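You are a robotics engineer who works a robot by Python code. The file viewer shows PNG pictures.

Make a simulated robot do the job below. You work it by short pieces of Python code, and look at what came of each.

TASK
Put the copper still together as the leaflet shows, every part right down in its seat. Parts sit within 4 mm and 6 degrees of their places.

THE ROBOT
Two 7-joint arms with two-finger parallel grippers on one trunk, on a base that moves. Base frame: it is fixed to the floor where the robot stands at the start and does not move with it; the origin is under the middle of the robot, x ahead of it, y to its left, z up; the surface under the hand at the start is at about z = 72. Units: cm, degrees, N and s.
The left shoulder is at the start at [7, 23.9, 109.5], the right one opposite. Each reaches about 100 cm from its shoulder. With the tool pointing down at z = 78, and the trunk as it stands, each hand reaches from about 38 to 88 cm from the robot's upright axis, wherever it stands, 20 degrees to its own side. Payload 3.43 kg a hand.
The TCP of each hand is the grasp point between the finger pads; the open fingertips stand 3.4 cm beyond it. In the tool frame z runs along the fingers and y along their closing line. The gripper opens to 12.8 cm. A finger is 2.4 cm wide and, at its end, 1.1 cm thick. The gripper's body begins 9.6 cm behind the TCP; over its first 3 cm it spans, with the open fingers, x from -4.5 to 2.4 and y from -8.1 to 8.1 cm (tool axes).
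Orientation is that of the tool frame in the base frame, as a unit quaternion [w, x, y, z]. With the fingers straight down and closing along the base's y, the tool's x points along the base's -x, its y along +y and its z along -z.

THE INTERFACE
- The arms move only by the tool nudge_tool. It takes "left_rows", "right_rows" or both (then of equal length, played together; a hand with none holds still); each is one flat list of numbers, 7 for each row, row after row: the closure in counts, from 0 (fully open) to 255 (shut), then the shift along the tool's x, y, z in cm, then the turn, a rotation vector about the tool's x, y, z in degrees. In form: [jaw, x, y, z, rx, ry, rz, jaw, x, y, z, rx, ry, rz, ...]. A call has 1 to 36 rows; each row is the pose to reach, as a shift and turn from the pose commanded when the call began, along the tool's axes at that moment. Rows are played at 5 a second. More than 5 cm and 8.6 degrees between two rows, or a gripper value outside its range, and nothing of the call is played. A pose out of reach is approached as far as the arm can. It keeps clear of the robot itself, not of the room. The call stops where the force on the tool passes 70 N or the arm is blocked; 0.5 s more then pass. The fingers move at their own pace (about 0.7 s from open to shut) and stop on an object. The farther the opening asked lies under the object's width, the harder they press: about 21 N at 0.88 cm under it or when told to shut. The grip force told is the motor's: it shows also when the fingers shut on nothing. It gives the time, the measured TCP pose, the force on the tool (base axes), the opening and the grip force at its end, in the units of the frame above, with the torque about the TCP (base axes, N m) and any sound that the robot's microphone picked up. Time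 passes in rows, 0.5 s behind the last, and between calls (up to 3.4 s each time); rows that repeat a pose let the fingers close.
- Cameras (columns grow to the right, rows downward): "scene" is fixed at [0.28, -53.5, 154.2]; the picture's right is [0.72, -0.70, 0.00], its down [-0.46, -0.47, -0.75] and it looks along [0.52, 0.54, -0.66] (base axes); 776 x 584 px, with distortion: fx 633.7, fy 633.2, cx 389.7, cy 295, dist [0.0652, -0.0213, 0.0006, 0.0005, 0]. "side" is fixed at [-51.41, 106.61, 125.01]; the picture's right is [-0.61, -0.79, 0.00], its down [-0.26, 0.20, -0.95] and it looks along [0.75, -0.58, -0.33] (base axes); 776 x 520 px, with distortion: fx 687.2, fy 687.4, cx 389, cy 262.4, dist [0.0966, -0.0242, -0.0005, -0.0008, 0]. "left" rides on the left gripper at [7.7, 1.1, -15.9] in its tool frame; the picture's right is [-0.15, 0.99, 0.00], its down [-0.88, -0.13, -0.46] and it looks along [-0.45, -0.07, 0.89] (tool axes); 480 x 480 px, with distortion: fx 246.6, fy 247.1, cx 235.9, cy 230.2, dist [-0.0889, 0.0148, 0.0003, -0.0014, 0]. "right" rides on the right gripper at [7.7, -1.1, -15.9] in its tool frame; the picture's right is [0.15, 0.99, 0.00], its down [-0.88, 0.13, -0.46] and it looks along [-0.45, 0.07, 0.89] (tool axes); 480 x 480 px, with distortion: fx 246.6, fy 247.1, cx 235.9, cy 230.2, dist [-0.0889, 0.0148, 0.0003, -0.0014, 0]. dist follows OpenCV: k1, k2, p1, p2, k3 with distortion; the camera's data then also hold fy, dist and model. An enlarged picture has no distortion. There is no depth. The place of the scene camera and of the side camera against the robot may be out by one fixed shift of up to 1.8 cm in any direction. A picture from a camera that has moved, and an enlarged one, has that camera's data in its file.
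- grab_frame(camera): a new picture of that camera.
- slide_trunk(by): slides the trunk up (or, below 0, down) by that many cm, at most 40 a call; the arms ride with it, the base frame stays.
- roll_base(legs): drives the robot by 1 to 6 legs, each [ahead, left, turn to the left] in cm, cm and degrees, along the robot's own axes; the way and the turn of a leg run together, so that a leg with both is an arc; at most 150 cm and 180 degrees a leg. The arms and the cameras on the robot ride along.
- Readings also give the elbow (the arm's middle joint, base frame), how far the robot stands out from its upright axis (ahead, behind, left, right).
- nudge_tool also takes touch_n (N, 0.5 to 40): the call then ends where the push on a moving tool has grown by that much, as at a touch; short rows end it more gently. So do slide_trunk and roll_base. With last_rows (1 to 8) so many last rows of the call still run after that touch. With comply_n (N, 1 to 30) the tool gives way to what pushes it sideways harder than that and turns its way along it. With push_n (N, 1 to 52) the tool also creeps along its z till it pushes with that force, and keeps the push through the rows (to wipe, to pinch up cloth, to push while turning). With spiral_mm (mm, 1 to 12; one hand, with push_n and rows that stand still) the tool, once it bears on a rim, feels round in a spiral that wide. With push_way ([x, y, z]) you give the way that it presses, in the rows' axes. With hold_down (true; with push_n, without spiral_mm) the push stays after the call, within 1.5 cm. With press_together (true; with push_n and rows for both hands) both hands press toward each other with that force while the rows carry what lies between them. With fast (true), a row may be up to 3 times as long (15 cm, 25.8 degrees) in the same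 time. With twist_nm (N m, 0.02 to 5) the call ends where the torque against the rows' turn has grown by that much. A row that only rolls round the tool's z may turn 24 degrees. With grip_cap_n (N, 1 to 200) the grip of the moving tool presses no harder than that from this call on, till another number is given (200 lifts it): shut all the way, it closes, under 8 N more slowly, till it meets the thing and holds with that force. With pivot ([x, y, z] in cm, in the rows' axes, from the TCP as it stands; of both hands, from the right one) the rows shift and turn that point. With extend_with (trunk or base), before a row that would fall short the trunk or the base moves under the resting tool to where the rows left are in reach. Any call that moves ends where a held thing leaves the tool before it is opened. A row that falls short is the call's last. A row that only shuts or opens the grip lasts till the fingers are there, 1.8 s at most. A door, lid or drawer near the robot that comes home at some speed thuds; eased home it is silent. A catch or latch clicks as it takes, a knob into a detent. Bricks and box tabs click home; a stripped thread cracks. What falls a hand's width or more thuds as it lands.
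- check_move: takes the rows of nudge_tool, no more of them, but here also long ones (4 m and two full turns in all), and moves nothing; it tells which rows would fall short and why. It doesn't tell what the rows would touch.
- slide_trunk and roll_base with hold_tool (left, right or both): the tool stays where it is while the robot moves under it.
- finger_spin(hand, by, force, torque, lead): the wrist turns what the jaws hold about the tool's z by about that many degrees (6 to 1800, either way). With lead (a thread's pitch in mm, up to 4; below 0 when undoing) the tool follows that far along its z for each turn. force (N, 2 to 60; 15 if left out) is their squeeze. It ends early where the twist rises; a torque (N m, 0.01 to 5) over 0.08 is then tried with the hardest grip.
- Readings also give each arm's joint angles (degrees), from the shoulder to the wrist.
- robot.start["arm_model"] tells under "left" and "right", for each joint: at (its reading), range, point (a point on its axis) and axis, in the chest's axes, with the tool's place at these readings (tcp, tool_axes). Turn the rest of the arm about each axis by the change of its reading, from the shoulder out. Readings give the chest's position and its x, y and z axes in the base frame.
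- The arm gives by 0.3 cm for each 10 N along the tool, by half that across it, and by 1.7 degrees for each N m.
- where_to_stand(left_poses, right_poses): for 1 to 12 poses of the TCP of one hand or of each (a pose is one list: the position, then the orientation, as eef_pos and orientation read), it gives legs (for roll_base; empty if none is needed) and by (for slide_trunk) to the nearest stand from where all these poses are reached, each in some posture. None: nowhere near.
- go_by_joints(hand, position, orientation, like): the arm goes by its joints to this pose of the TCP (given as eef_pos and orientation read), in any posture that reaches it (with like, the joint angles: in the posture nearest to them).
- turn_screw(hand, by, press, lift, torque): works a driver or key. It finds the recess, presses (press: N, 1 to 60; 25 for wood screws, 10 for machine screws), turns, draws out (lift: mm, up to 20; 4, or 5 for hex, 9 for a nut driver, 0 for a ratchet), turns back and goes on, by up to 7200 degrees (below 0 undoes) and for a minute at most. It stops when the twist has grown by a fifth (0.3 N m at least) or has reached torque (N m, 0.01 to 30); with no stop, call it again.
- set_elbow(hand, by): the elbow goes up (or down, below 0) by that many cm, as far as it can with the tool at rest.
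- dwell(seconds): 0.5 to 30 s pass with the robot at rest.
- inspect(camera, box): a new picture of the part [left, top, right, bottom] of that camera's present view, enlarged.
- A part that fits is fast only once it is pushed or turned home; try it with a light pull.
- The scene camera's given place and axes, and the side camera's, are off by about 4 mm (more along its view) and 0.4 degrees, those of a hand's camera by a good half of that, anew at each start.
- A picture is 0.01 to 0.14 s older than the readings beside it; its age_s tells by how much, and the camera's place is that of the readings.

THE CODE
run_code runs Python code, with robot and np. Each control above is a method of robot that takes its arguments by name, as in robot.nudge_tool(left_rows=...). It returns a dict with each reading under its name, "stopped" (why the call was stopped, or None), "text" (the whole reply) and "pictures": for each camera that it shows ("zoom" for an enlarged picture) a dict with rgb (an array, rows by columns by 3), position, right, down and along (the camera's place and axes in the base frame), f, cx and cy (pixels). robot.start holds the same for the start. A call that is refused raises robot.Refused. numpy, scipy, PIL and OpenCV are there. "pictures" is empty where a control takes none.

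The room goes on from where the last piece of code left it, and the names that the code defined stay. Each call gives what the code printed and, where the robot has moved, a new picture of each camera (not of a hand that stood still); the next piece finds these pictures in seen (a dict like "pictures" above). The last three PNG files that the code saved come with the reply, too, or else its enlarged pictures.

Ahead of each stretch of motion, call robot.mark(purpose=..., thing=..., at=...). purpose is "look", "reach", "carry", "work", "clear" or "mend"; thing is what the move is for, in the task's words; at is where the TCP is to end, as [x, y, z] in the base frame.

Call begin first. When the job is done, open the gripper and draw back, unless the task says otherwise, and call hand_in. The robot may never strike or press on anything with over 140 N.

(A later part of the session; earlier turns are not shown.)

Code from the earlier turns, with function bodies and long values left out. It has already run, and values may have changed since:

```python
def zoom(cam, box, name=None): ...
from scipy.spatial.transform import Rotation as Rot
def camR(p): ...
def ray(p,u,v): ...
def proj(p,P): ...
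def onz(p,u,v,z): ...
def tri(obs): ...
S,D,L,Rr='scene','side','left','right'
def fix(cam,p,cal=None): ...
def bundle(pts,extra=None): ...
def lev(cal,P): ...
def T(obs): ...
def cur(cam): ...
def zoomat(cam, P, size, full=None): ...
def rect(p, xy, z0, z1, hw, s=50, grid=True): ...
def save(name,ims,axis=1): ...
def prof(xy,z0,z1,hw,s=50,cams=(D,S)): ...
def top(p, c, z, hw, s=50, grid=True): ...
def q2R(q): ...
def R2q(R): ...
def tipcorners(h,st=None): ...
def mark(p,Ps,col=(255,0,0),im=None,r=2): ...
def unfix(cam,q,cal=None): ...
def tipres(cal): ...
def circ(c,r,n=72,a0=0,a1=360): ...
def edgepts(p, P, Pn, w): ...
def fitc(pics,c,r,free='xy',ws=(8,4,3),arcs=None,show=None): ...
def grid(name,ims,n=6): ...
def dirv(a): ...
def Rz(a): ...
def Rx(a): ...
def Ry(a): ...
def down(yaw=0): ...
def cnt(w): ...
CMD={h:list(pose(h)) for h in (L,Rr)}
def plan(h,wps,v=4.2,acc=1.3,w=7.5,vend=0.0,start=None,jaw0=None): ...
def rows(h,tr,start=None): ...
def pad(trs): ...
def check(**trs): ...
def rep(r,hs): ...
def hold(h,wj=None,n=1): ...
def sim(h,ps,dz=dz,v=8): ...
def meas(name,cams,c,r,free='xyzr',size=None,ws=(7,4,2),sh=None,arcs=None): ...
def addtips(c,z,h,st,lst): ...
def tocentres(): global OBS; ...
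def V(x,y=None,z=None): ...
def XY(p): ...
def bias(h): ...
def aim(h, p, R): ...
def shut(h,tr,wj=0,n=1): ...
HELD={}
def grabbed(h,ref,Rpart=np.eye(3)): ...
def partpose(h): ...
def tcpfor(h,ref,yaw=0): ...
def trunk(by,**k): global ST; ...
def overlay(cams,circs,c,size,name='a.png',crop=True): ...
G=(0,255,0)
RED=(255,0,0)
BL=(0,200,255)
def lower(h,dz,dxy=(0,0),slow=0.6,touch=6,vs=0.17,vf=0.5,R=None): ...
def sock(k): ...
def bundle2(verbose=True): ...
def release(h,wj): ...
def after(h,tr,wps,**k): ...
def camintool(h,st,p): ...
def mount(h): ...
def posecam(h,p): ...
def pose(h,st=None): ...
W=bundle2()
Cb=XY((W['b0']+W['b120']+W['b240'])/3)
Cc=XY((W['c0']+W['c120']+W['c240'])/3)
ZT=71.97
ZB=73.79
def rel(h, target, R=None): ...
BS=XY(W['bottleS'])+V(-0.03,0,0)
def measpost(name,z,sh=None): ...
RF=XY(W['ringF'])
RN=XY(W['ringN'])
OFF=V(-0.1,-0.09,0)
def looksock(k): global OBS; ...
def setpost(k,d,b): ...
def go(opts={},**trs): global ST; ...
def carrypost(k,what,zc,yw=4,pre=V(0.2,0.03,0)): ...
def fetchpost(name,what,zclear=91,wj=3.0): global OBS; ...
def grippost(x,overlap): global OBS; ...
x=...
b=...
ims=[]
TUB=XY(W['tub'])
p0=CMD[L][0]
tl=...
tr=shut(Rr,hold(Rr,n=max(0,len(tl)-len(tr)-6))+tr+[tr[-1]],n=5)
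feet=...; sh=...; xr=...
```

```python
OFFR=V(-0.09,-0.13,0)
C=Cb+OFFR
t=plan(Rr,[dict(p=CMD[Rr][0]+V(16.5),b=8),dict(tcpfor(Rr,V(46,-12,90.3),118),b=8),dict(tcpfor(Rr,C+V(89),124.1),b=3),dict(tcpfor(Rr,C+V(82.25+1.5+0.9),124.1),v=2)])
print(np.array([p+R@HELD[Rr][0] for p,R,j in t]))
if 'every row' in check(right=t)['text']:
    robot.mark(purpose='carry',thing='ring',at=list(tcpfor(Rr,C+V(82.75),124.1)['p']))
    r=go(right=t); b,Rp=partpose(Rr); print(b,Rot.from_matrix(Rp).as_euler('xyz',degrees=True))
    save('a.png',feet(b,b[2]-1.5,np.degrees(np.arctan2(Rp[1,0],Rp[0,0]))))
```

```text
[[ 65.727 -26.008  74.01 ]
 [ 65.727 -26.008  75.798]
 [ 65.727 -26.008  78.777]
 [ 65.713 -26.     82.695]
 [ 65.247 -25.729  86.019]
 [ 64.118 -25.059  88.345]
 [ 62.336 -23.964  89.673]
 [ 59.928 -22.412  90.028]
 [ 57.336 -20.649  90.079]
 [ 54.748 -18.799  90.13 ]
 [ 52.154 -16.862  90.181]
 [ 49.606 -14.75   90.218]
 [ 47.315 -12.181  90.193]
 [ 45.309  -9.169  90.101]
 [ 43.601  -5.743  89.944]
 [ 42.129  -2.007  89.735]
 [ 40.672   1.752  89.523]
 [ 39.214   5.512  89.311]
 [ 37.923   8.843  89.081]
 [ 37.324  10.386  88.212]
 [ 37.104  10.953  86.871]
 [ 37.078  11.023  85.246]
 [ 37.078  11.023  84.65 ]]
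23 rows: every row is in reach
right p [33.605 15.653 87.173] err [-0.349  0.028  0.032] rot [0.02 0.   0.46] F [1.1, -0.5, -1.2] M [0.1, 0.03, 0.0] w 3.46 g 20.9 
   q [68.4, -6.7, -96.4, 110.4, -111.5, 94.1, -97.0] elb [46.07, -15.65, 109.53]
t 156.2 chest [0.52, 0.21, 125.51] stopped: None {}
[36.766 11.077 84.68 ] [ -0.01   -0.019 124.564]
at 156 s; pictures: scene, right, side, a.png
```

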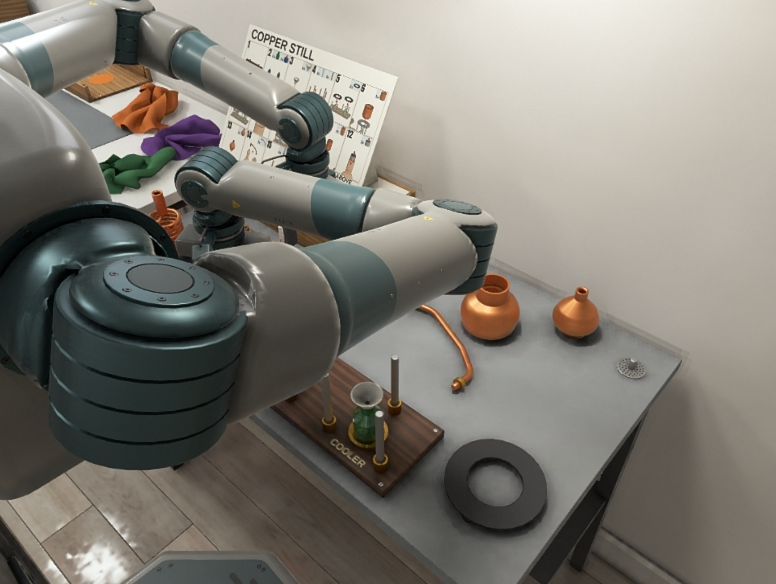

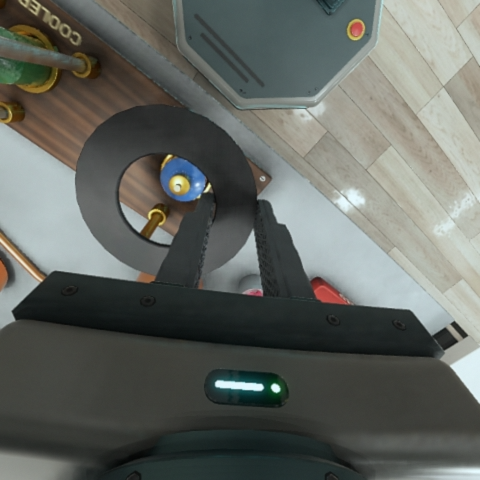

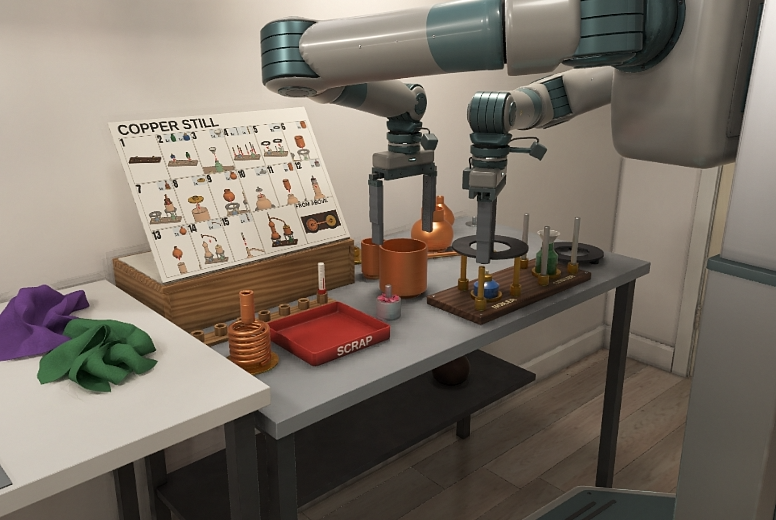

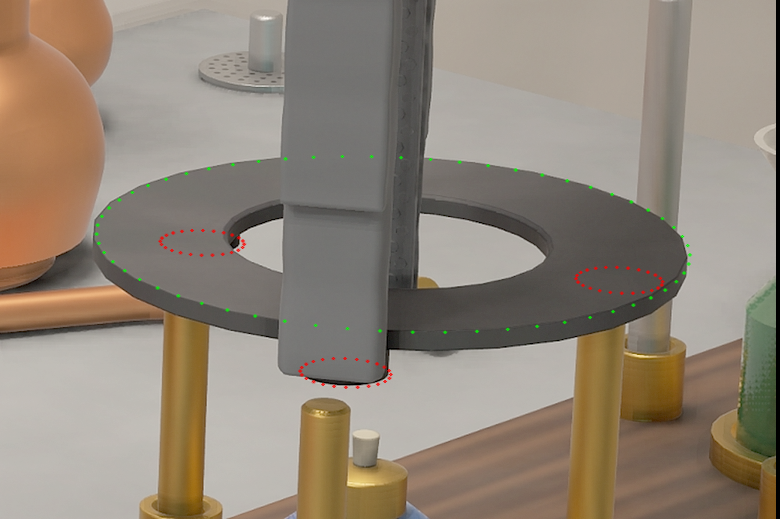

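```python
sh=[]
xr=meas('tmp',(Rr,),b,7.34,'xy',size=19,sh=sh,ws=(10,5,3))
xs=meas('tmp',(D,),b,7.34,'xy',size=19,sh=sh,ws=(10,5,3))
x=meas('tmp',(Rr,),sock('b0')+OFFR,1.08,'xy',size=5,sh=sh,ws=(14,7,3),arcs=[(60,300)]); print(x[:2]-sock('b0')[:2])
x=meas('tmp',(Rr,),sock('c120')+OFFR,1.08,'xy',size=5,sh=sh,ws=(14,7,3),arcs=[(0,240)]); print(x[:2]-sock('c120')[:2])
for k in ('b0','b240'): pass
OBS=[]; grid('b.png',sh)
p=zoomat(Rr,Cb+V(78),14); im=p['rgb'].copy()
for k in ('b0','b120','b240','c120'):
    im=mark(p,circ(sock(k)+OFFR,1.08,24),G,im,1); im=mark(p,circ(XY(sock(k))+OFFR+V(73.78),1.08,24),BL,im,1)
save('a.png',[im,zoomat(L,Cb+V(82),16)['rgb']])
```

```text
tmp ('right',) [36.778 11.07  84.68   7.34 ] 0.25
tmp ('side',) [36.946 11.026 84.68   7.34 ] 0.28
tmp ('right',) [43.278 11.638 75.76   1.08 ] 0.82
[-0.064  0.045]
tmp ('right',) [35.036 -3.571 75.76   1.08 ] 0.59
[-0.072  0.039]
at 156 s; pictures: b.png, a.png
```

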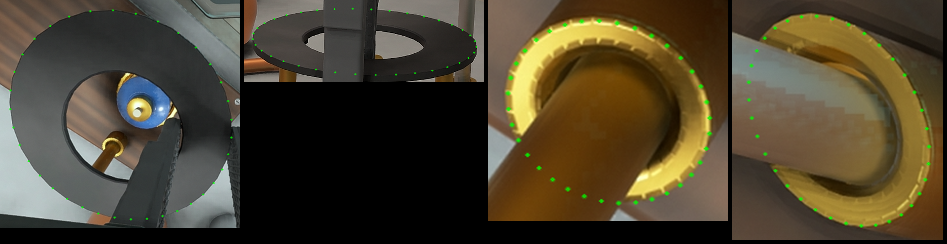

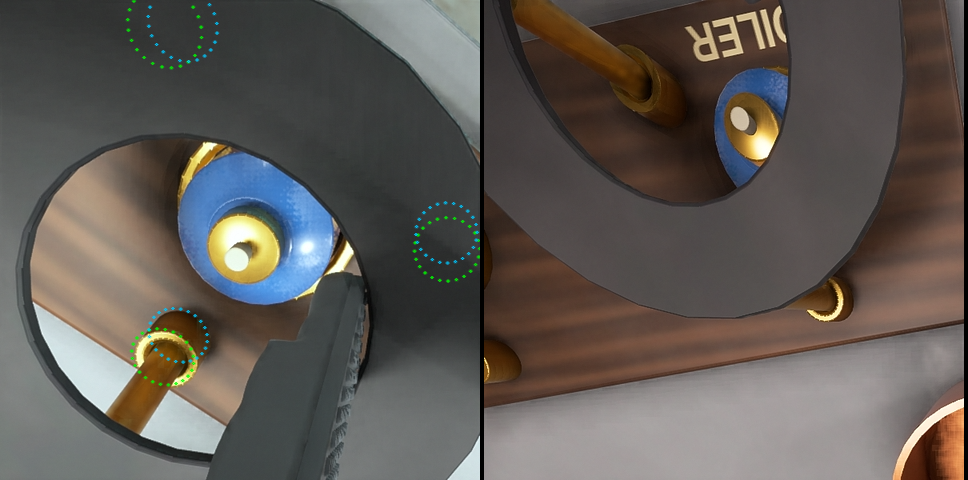

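```python
def lower2(h,dz,dxy,dyaw=0,first=0.4,**k):
    b=partpose(h)[0]; p=pose(h)[0]; E=Rz(dyaw); d=(b+E@(p-b)-p)[:2]+np.array(dxy)
    return lower(h,dz,d,R=E@CMD[h][1],**k)
r=lower2(Rr,84.68-82.75+0.25,(0.29,0.1),-0.4,touch=8)
b,Rp=partpose(Rr); save('a.png',feet(Cb,82.75-1.5,4.1))
```

```text
right p [33.895 15.592 85.334] err [-0.381 -0.155  0.373] rot [-0.1  -0.02  0.38] F [-0.2, 0.7, 4.5] M [0.01, 0.02, 0.02] w 3.46 g 20.7 
   q [67.2, -6.5, -98.0, 108.7, -113.2, 92.6, -97.8] elb [45.85, -15.55, 108.77]
t 158.1 chest [0.5, 0.21, 125.53] stopped: None {}
part at [37.017 10.984 82.852]
at 158 s; pictures: scene, right, side, a.png
```

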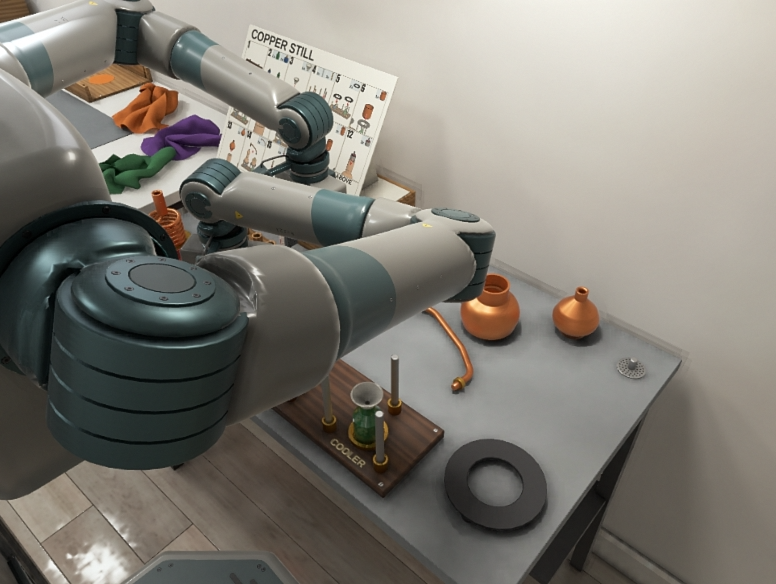

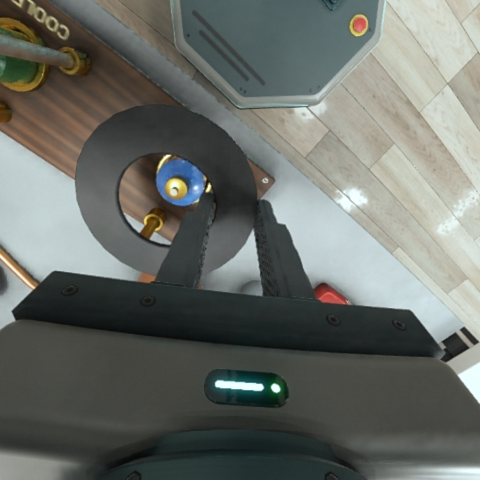

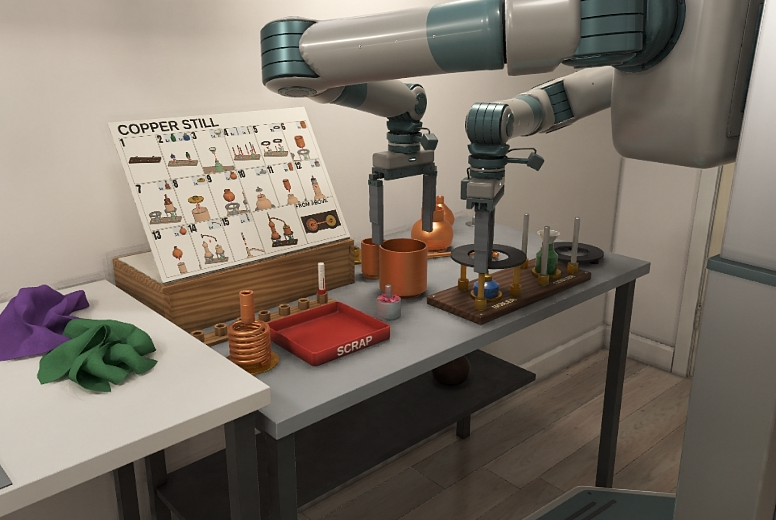

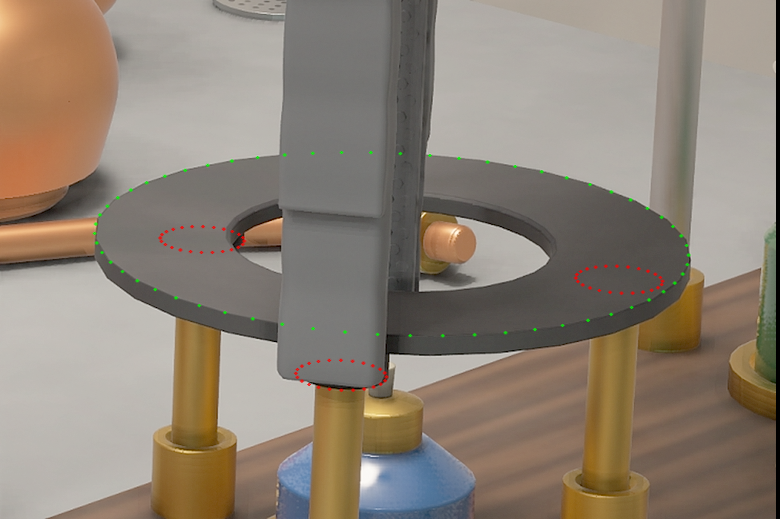

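```python
print(meas('tmp',(S,),W['ringN'],7.34,'xy',size=19)[:2]-RN[:2]); OBS=[]
g=RN+V(0.05,-0.15,0)+5.555*dirv(64)
t=after(Rr,release(Rr,5.8),[dict(p=XY(CMD[Rr][0])+V(93),b=3),dict(p=g+V(92),R=down(-26),b=5),dict(p=g+V(79),v=3)])
if 'every row' in check(right=t)['text']:
    robot.mark(purpose='reach',thing='ring',at=list(g+V(75.85)))
    r=go(right=t); sh=[]
    xr=meas('tmp',(Rr,),W['ringN'],7.34,'xy',size=19,sh=sh,ws=(12,6,3)); OBS=[]; grid('c.png',sh)
    save('a.png',[feet(Cb,82.75-1.5,4.1),feet(RN,72.0,64)],0)
```

```text
tmp ('scene',) [ 46.306 -27.474  73.53    7.34 ] 0.48
[ 0.013 -0.001]
20 rows: every row is in reach
right p [ 48.577 -22.773  79.008] err [-0.201 -0.142  0.008] rot [ 0.03 -0.07  0.36] F [0.1, -0.4, 0.3] M [0.03, 0.0, -0.02] w 5.88 g 0.0 
   q [58.8, 46.6, -87.0, 115.4, -118.2, 81.5, -84.0] elb [34.38, -52.71, 109.13]
t 164.2 chest [0.5, -0.11, 125.46] stopped: None {}
tmp ('right',) [ 46.243 -27.628  73.53    7.34 ] 0.47
at 164 s; pictures: scene, right, side, c.png, a.png
```

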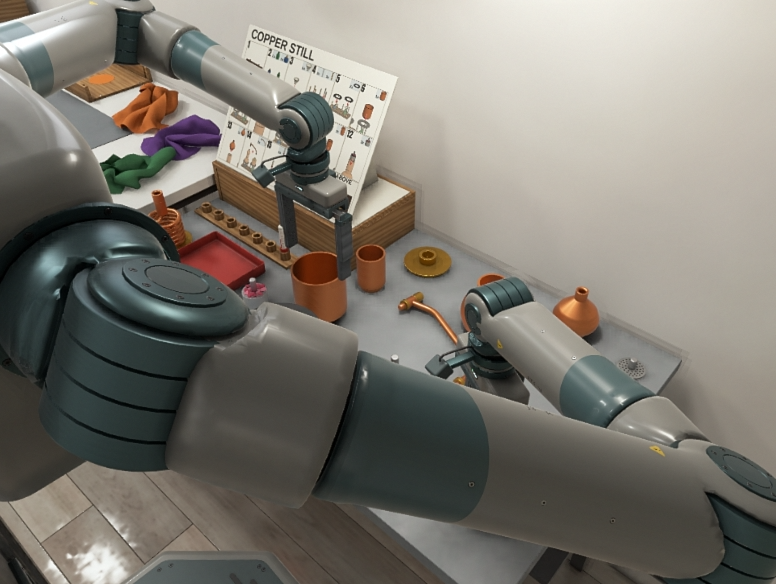

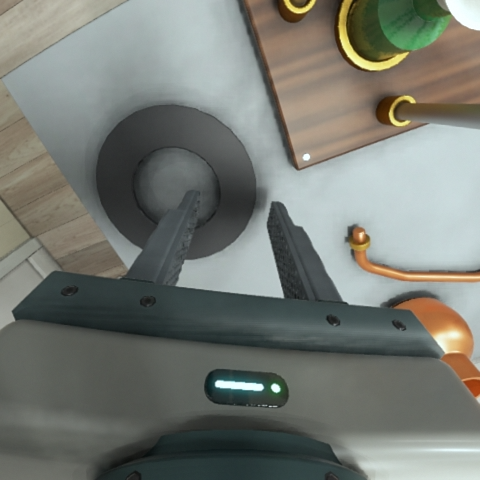

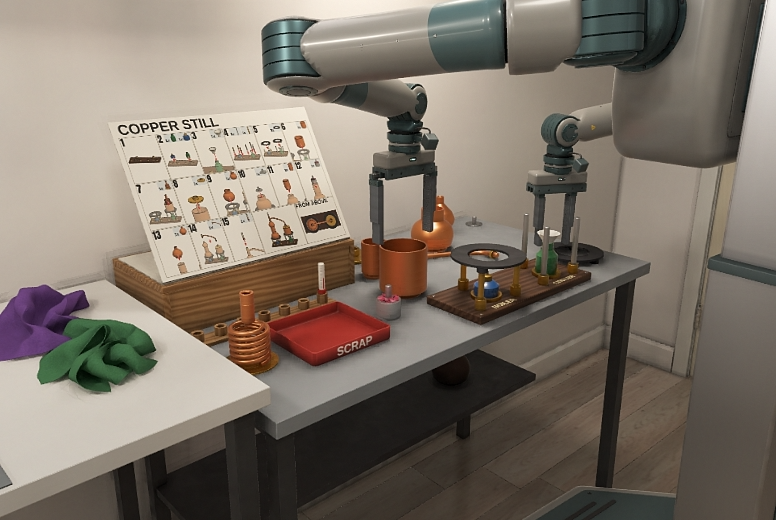

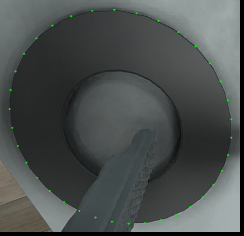

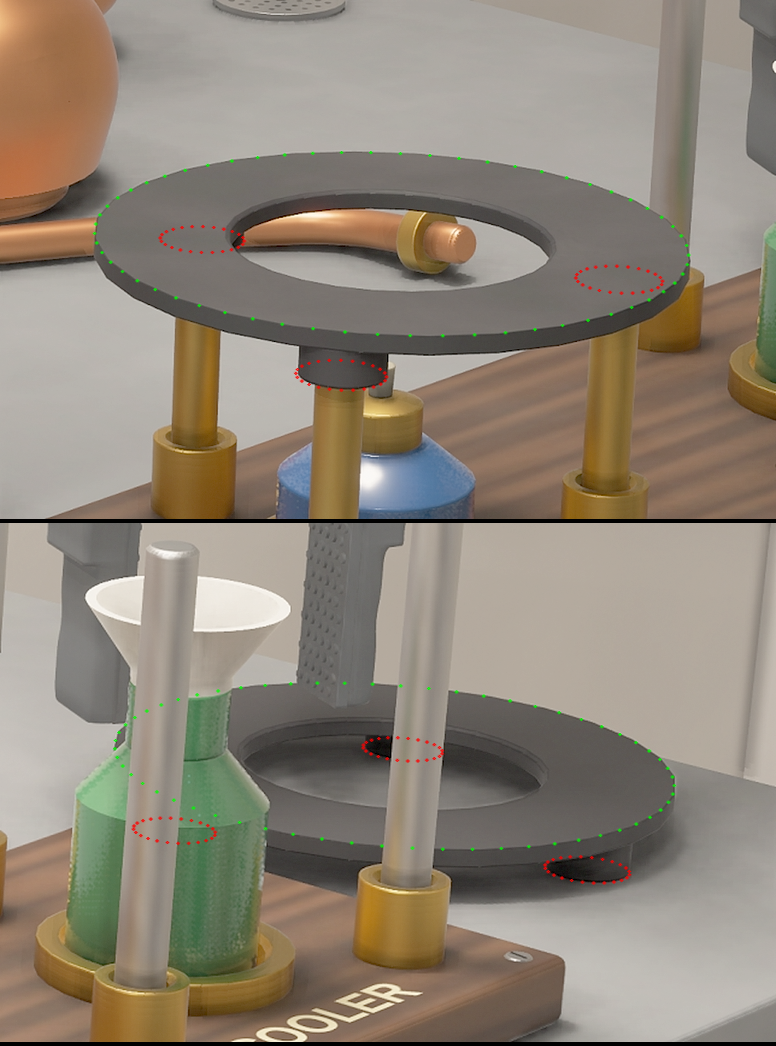

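```python
t=plan(Rr,[dict(rel(Rr,XY(xr)+5.555*dirv(64)+V(75.85),down(-26)),v=1.5)],acc=0.6)
r=go(right=shut(Rr,t+[t[-1]])); sh=[]
xr=meas('tmp',(Rr,),xr[:3],7.34,'xy',size=19,sh=sh,ws=(10,5,3)); OBS=[]
save('b.png',feet(RN,72.0,64)); grabbed(Rr,XY(xr)+V(73.5),Rz(64))
C=Cc+V(0.1,-0.05,0)
t=plan(Rr,[dict(p=CMD[Rr][0]+V(17.5),b=4),dict(tcpfor(Rr,C+V(91),124.1),b=2),dict(tcpfor(Rr,C+V(86.25+1.5+0.9),124.1),v=2)],w=7)
print(np.array([p+R@HELD[Rr][0] for p,R,j in t]))
if 3.3<r['right_gripper_width']<3.65 and 'every row' in check(right=t)['text']:
    robot.mark(purpose='carry',thing='ring',at=list(tcpfor(Rr,C+V(86.75),124.1)['p']))
    r=go(right=t); b,Rp=partpose(Rr); print(b,Rot.from_matrix(Rp).as_euler('xyz',degrees=True))
    save('a.png',feet(b,b[2]-1.5,np.degrees(np.arctan2(Rp[1,0],Rp[0,0]))))
    sh=[]
    xr=meas('tmp',(Rr,),b,7.34,'xy',size=19,sh=sh,ws=(10,5,3)); xs=meas('tmp',(D,),b,7.34,'xy',size=19,sh=sh,ws=(10,5,3))
    x=meas('tmp',(Rr,),BS+V(83.18),2.39,'xy',size=7,sh=sh,ws=(14,7,3)); print(x[:2]-BS[:2])
    x=meas('tmp',(Rr,),sock('c0'),1.08,'xy',size=5,sh=sh,ws=(14,7,3),arcs=[(60,300)]); print(x[:2]-sock('c0')[:2]); OBS=[]; grid('c.png',sh)
```

```text
right p [ 48.779 -22.558  75.947] err [-0.1   -0.065  0.105] rot [ 0.12 -0.07  0.23] F [-0.2, 0.1, 0.1] M [0.02, -0.07, -0.01] w 3.47 g 20.6 
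   q [56.4, 45.2, -87.9, 111.8, -120.5, 78.9, -84.7] elb [34.29, -51.8, 107.67]
t 166.2 chest [0.5, -0.09, 125.46] stopped: None {}
tmp ('right',) [ 46.299 -27.539  73.53    7.34 ] 0.47
held [ 0.031 -5.568  2.438]
[[ 46.375 -27.47   74.043]
 [ 46.375 -27.47   75.944]
 [ 46.375 -27.47   79.113]
 [ 46.375 -27.47   83.213]
 [ 46.373 -27.464  87.347]
 [ 46.084 -26.893  90.189]
 [ 45.343 -25.362  90.921]
 [ 44.468 -23.439  90.932]
 [ 43.611 -21.435  90.942]
 [ 42.76  -19.351  90.952]
 [ 41.906 -17.187  90.963]
 [ 41.04  -14.942  90.973]
 [ 40.152 -12.62   90.983]
 [ 39.298 -10.393  90.993]
 [ 38.8    -9.104  90.529]
 [ 38.679  -8.794  89.274]
 [ 38.677  -8.788  88.65 ]]
17 rows: every row is in reach
right p [35.288 -4.359 91.077] err [-0.307 -0.205 -0.02 ] rot [-0.08  0.13 -0.01] F [-0.7, -1.0, -1.8] M [0.11, 0.02, -0.01] w 3.47 g 21.2 
   q [70.0, 21.0, -91.0, 136.0, -109.0, 97.6, -100.2] elb [45.44, -36.08, 111.18]
t 170.8 chest [0.47, 0.1, 125.41] stopped: None {}
[38.363 -8.997 88.63 ] [  0.15   -0.002 124.086]
tmp ('right',) [38.396 -8.999 88.63   7.34 ] 0.27
tmp ('side',) [38.617 -9.044 88.63   7.34 ] 0.27
tmp ('right',) [38.562 -8.792 83.18   2.39 ] 0.26
[-0.092 -0.093]
tmp ('right',) [44.651 -8.343 75.76   1.08 ] 0.22
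[-0.1   -0.046]
at 171 s; pictures: scene, right, side, b.png, a.png, c.png
```

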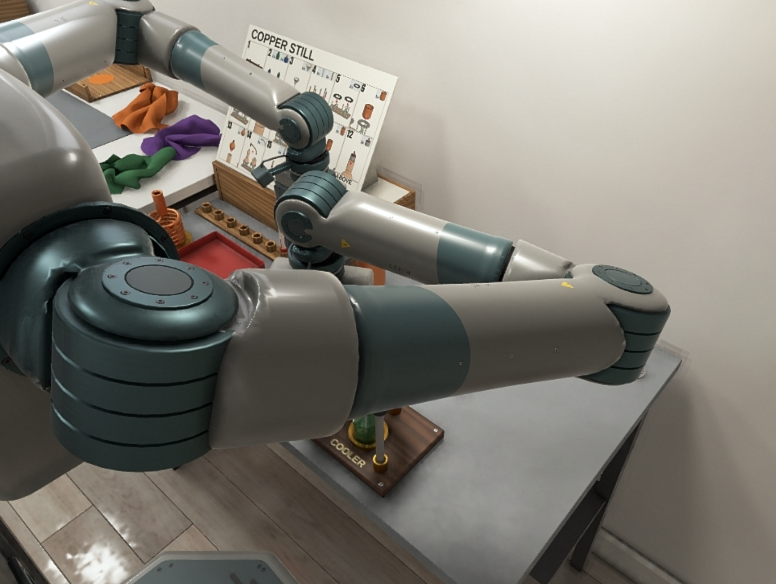

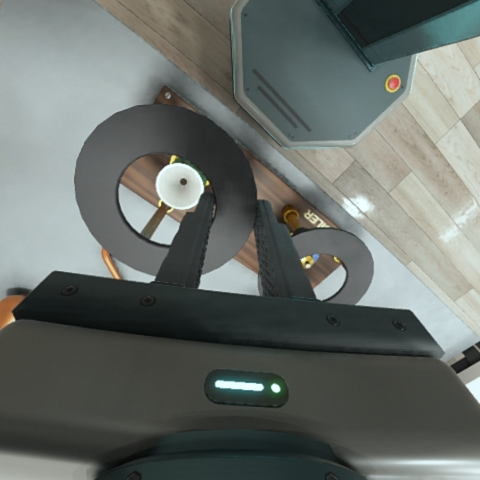

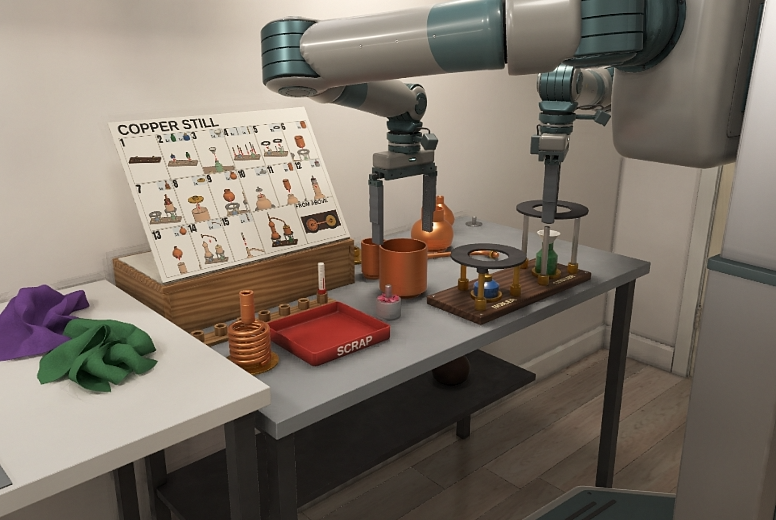

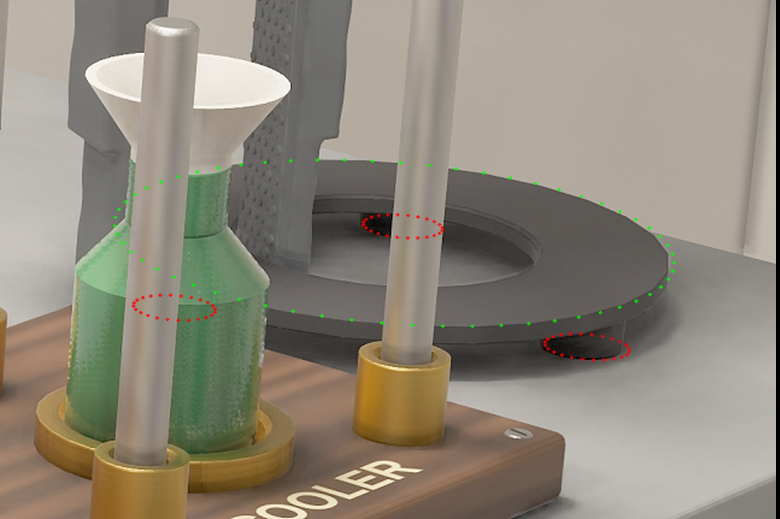

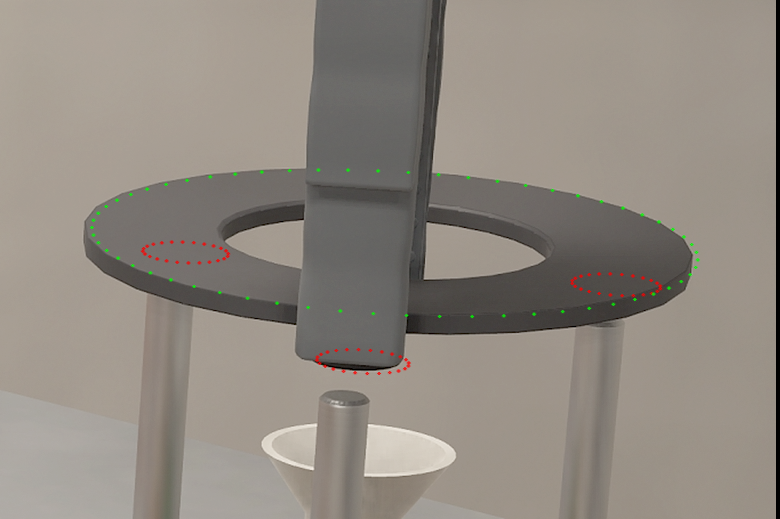

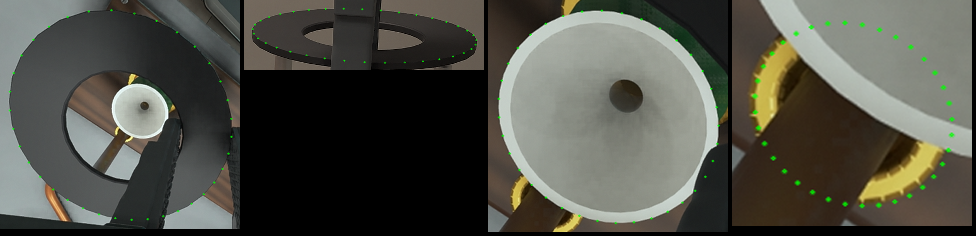

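```python
r=lower2(Rr,88.63-86.75+0.3,(0.08,0.19),0.5,touch=8)
save('a.png',feet(Cc,86.75-1.5,4.1))
```

```text
right p [35.311 -4.165 89.298] err [-0.323 -0.174  0.   ] rot [-0.24 -0.04  0.28] F [0.3, 0.6, -0.3] M [0.11, 0.05, -0.01] w 3.47 g 21.4 
   q [68.5, 20.8, -92.9, 134.6, -111.8, 96.7, -101.9] elb [45.46, -36.27, 110.13]
t 173.4 chest [0.47, 0.09, 125.4] stopped: stopped in row 8 (right hand): the force on the tool changed by as much as was asked; the commanded pose now lies on the row's line, as far along as the tool got {}
part at [38.457 -8.766 86.873]
at 173 s; pictures: scene, right, side, a.png
```

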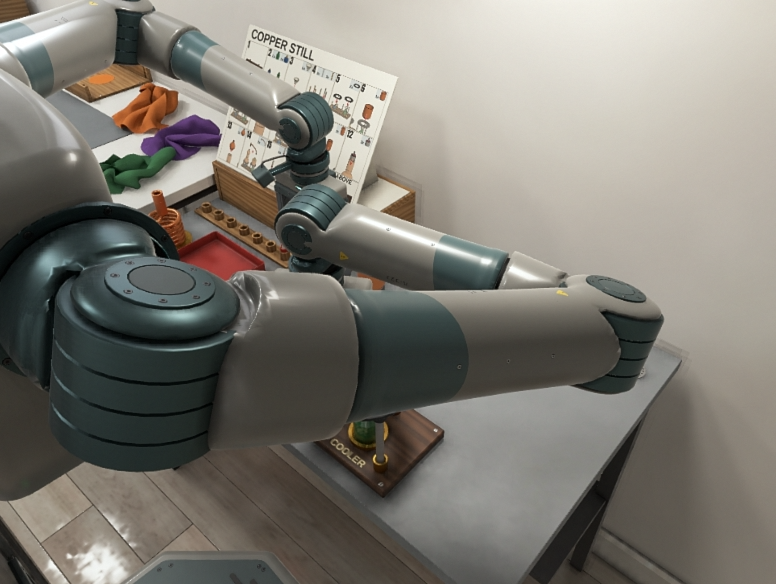

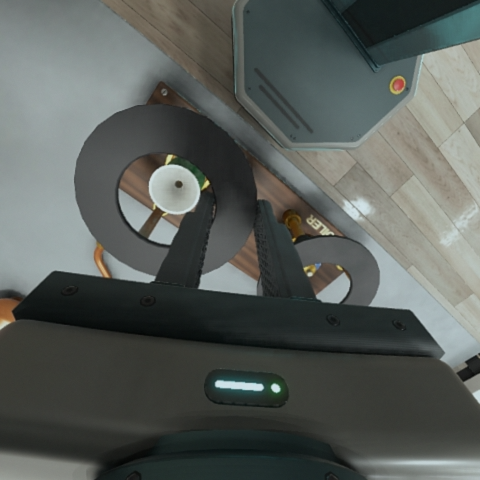

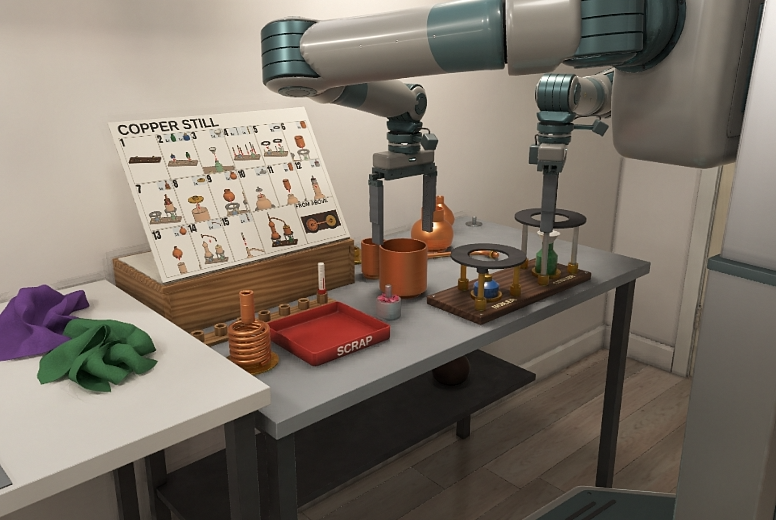

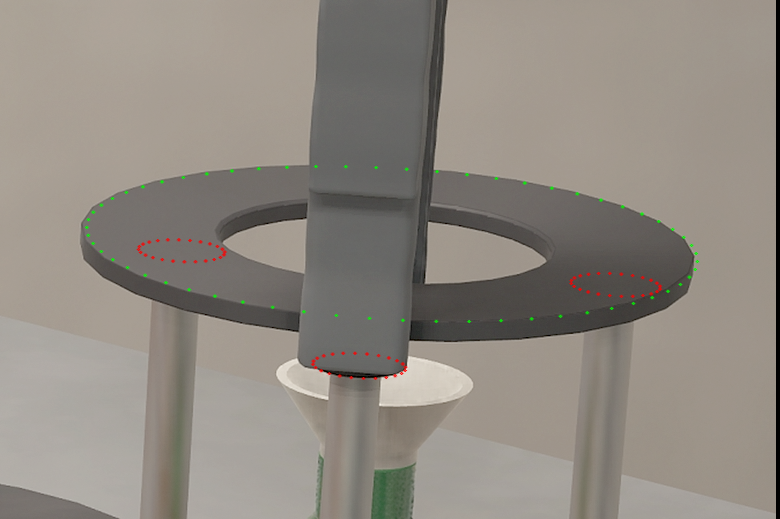

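```python
sh=[]; xt=meas('tmp',(L,),W['tub'],4.62,'xy',size=12,sh=sh,ws=(10,5,3)); OBS=[]; print(xt[:2]-TUB[:2])
tr=after(Rr,release(Rr,5.8),[dict(p=XY(CMD[Rr][0])+V(95),b=3),dict(p=V(63,-25,92),R=down(0),j=8)])
tl=plan(L,[dict(rel(L,XY(xt)+V(81.8),down(0)),v=2)],acc=0.7)
tl=shut(L,hold(L,n=max(0,len(tr)-len(tl)-5))+tl+[tl[-1]],n=4)
if np.linalg.norm(xt[:2]-TUB[:2])<0.5 and 'every row' in check(left=tl,right=tr)['text']:
    robot.mark(purpose='reach',thing='cooler tub',at=list(XY(xt)+V(81.8)))
    r=go(left=tl,right=tr)
    xt=meas('tmp',(L,),xt[:3],4.62,'xy',size=12,sh=sh,ws=(10,5,3)); 
    RC=meas('tmp',(S,D),Cc+V(86.78),7.34,'xyz',size=19,sh=sh); RB=meas('tmp',(D,),Cb+V(82.78),7.34,'xy',size=19,sh=sh); OBS=[]
    grid('c.png',sh); grabbed(L,XY(xt)+V(ZT)); save('a.png',feet(Cc,86.75-1.5,4.1))
```

```text
tmp ('left',) [52.784 19.8   82.485  4.62 ] 0.73
[-0.04  -0.018]
14 rows: every row is in reach
left p [52.645 19.953 81.759] err [-0.268  0.08   0.015] rot [ 0.53  0.07 -0.02] F [1.1, -1.2, 0.3] M [0.06, -0.02, 0.01] w 9.91 g 21.6 
   q [77.7, 40.6, -105.5, 110.4, 72.1, -71.7, 74.1] elb [40.73, 49.2, 117.02]
right p [ 62.675 -24.905  91.82 ] err [-0.325  0.095 -0.18 ] rot [-0.13 -0.02  0.52] F [-0.5, -0.4, 0.1] M [-0.03, 0.0, 0.01] w 7.97 g 0.1 
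   q [74.3, 42.0, -81.6, 96.7, -102.0, 89.1, -126.7] elb [39.86, -50.19, 117.12]
t 177.0 chest [0.58, -0.09, 125.51] stopped: None {}
tmp ('left',) [52.591 19.931 82.485  4.62 ] 0.61
tmp ('scene', 'side') [38.436 -8.51  86.843  7.34 ] 0.24
tmp ('side',) [37.153 11.16  82.78   7.34 ] 0.26
held [ 0.017 -0.047  9.789]
at 177 s; pictures: scene, right, left, side, c.png, a.png
```

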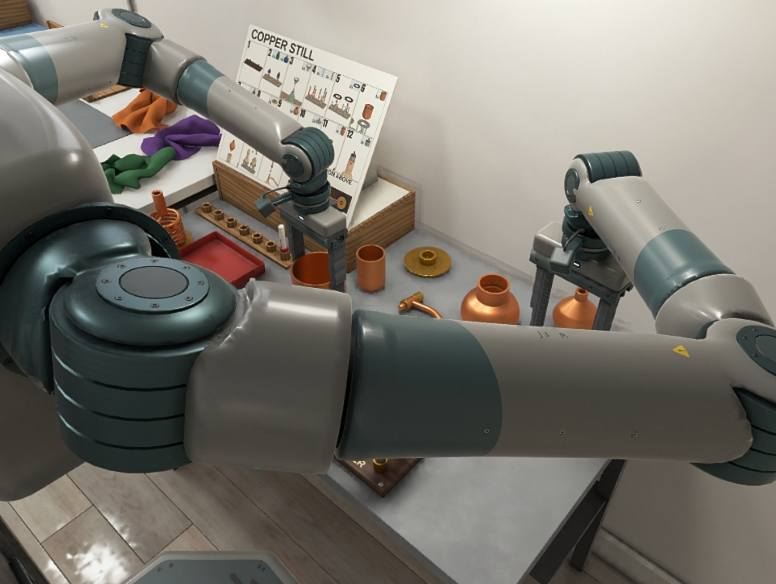

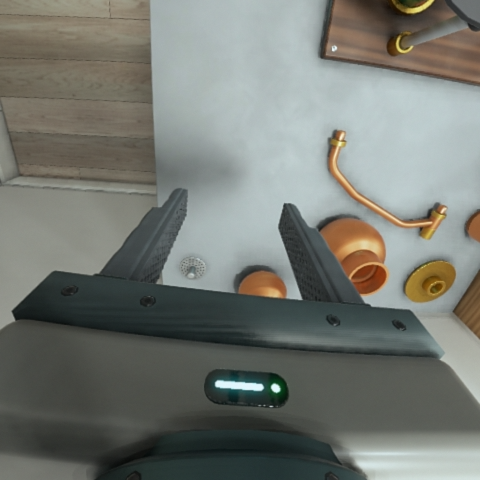

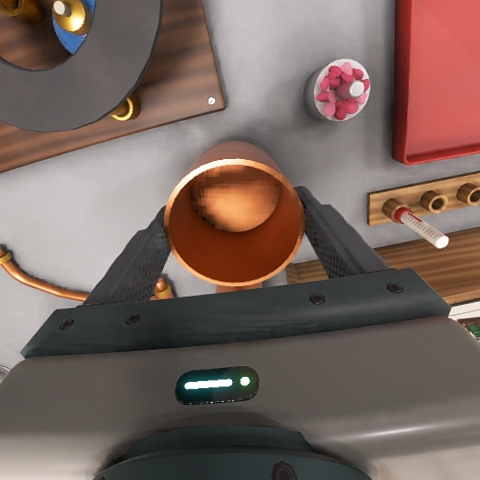

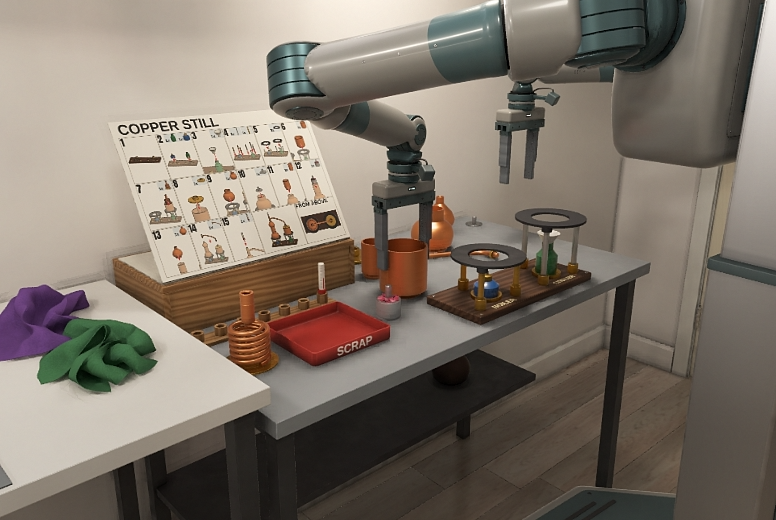

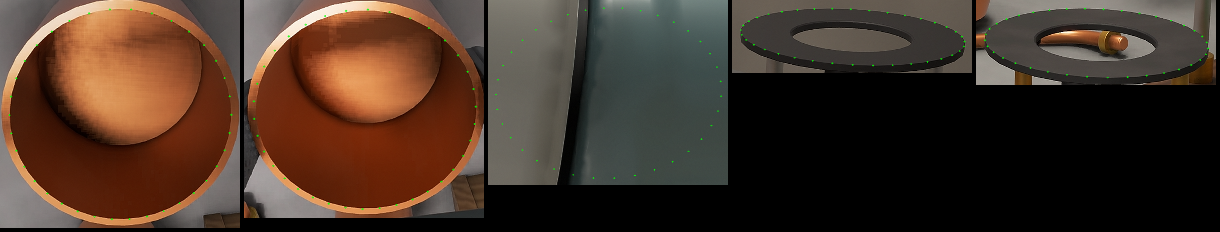

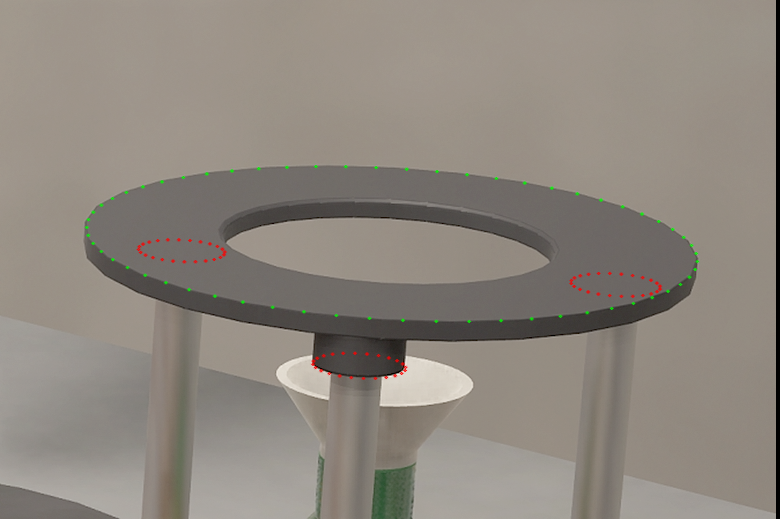

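```python
def square(h):
    # flat pads set a round part upright across the closing line
    p,R=pose(h); ty=np.degrees(np.arcsin((R.T@np.array([0,0,1.]))[0])); HELD[h][0][1]=0; HELD[h][1]=(Ry(0)@down(0)).T
    print('tilt about y at the grip',round(ty,2))
square(L)
C=Cc+V(0.15,0,0)
t=plan(L,[dict(p=CMD[L][0]+V(19),b=7),dict(tcpfor(L,C+V(90.5),0),b=2.2),dict(tcpfor(L,C+V(87.8),0),v=2)],v=3.8)
print(np.array([p+R@HELD[L][0] for p,R,j in t]))
if 'every row' in check(left=t)['text']:
    robot.mark(purpose='carry',thing='cooler tub',at=list(tcpfor(L,C+V(85.8),0)['p']))
    r=go(left=t); b,Rp=partpose(L); print(b); sh=[]
    xt=meas('tmp',(L,),b+Rp[:,2]*10.5,4.62,'xy',size=12,sh=sh,ws=(10,5,3))
    x=meas('tmp',(L,),Cc+V(86.78),7.34,'xy',size=18,sh=sh,ws=(10,5,3),arcs=[(100,260)]); print('to go',x[:2]-xt[:2]); OBS=[]
    grid('c.png',sh); save('a.png',rect(zoomat(D,Cc+V(91),15),Cc[:2],83,99,8,50))
```

```text
tilt about y at the grip 0.21
[[52.871 19.808 72.557]
 [52.871 19.808 74.36 ]
 [52.871 19.808 77.366]
 [52.871 19.808 81.02 ]
 [52.863 19.791 84.656]
 [52.568 19.197 87.636]
 [51.851 17.75  89.649]
 [50.711 15.45  90.694]
 [49.177 12.354 90.837]
 [47.559  9.087 90.784]
 [45.94   5.82  90.732]
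 [44.321  2.552 90.68 ]
 [42.702 -0.715 90.628]
 [41.083 -3.982 90.576]
 [39.578 -7.019 90.518]
 [38.891 -8.405 89.742]
 [38.727 -8.737 88.4  ]
 [38.727 -8.738 87.8  ]]
18 rows: every row is in reach
left p [38.566 -9.043 97.623] err [-0.178 -0.305  0.034] rot [0.21 0.17 0.15] F [0.7, 0.4, -3.0] M [0.01, 0.0, 0.01] w 9.91 g 21.7 
   q [90.4, 2.5, -97.5, 118.7, 86.7, -83.5, 116.5] elb [49.88, 22.98, 125.6]
t 181.5 chest [0.55, -0.14, 125.67] stopped: None {}
[38.52  -9.008 87.835]
tmp ('left',) [38.524 -9.061 98.334  4.62 ] 0.74
tmp ('left',) [38.577 -8.928 86.78   7.34 ] 0.29
to go [0.053 0.133]
at 182 s; pictures: scene, left, side, c.png, a.png
```

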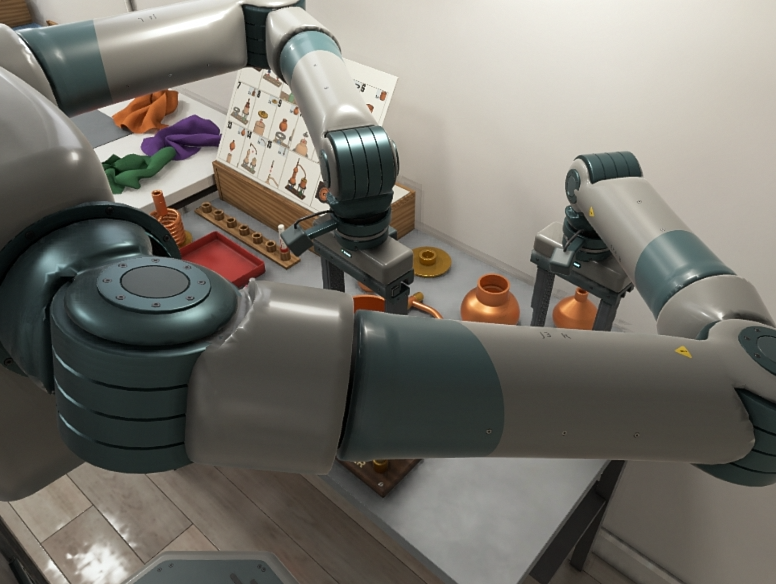

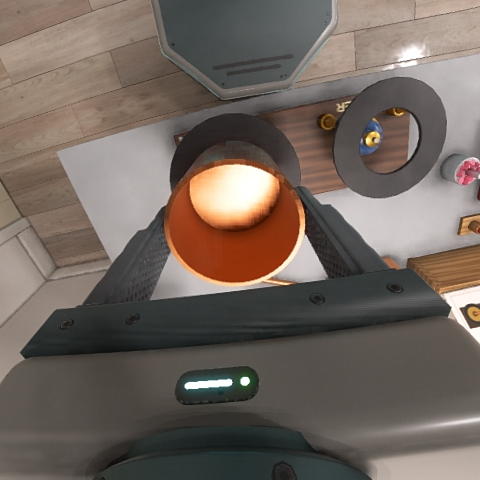

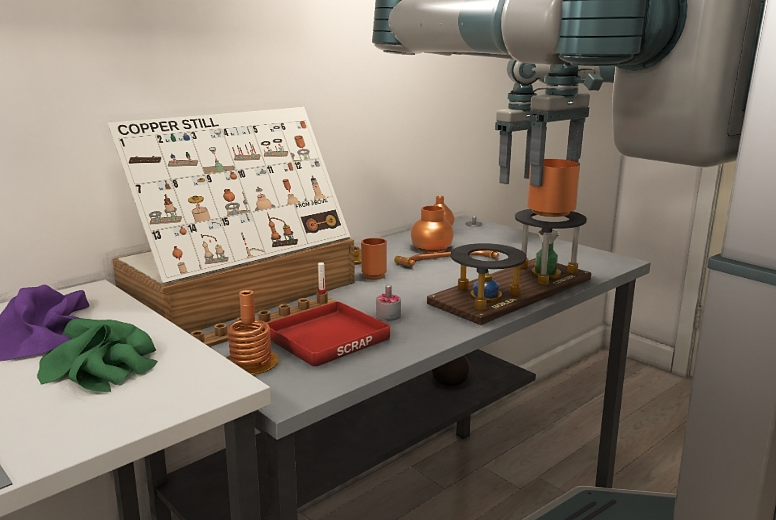

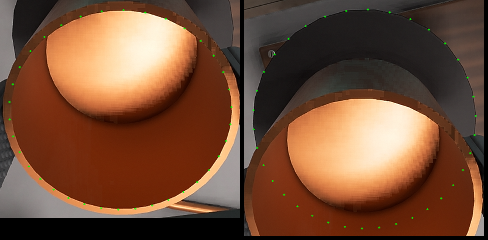

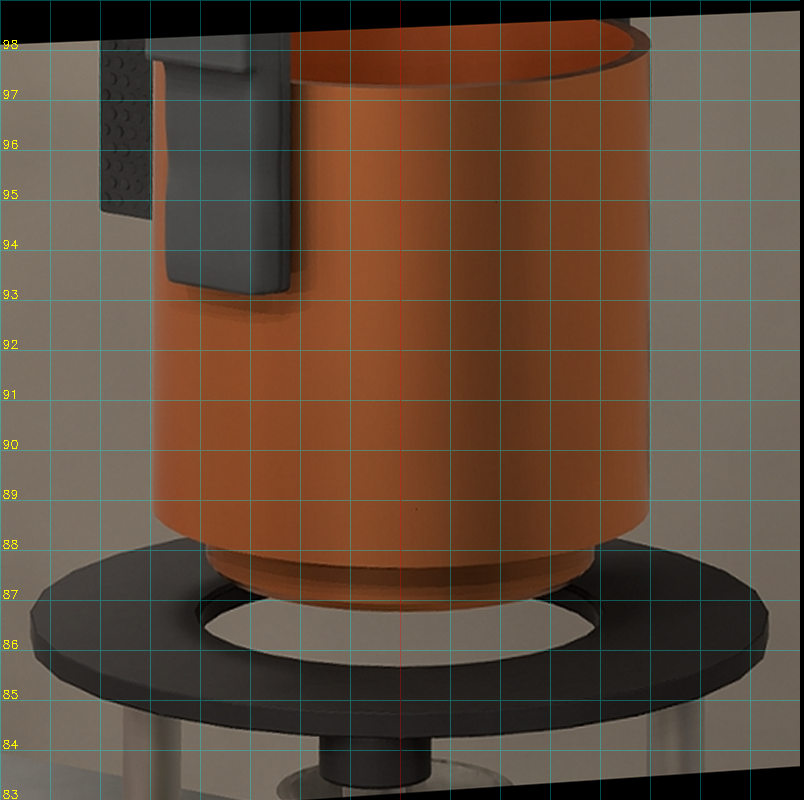

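```python
r=lower(L,2.3,(0.02,0.08),touch=8)
save('a.png',rect(zoomat(D,Cc+V(90),16),Cc[:2],83,98,8,50))
print(meas('tmp',(D,),W['coil'],1.08,'xy',size=5)[:2]-W['coil'][:2]); OBS=[]
```

```text
left p [38.51  -8.853 95.449] err [-0.254 -0.195  0.16 ] rot [ 0.25  0.12 -0.32] F [-0.9, -0.5, 3.1] M [-0.19, 0.18, -0.01] w 9.9 g 21.5 
   q [89.4, 2.4, -99.8, 118.4, 84.7, -81.8, 116.0] elb [49.67, 22.55, 124.53]
t 183.5 chest [0.45, -0.12, 125.39] stopped: None {}
part at [38.472 -8.809 85.66 ]
tmp ('side',) [43.583 59.903 84.567  1.08 ] 0.48
[ 0.028 -0.014]
at 184 s; pictures: scene, left, side, a.png
```

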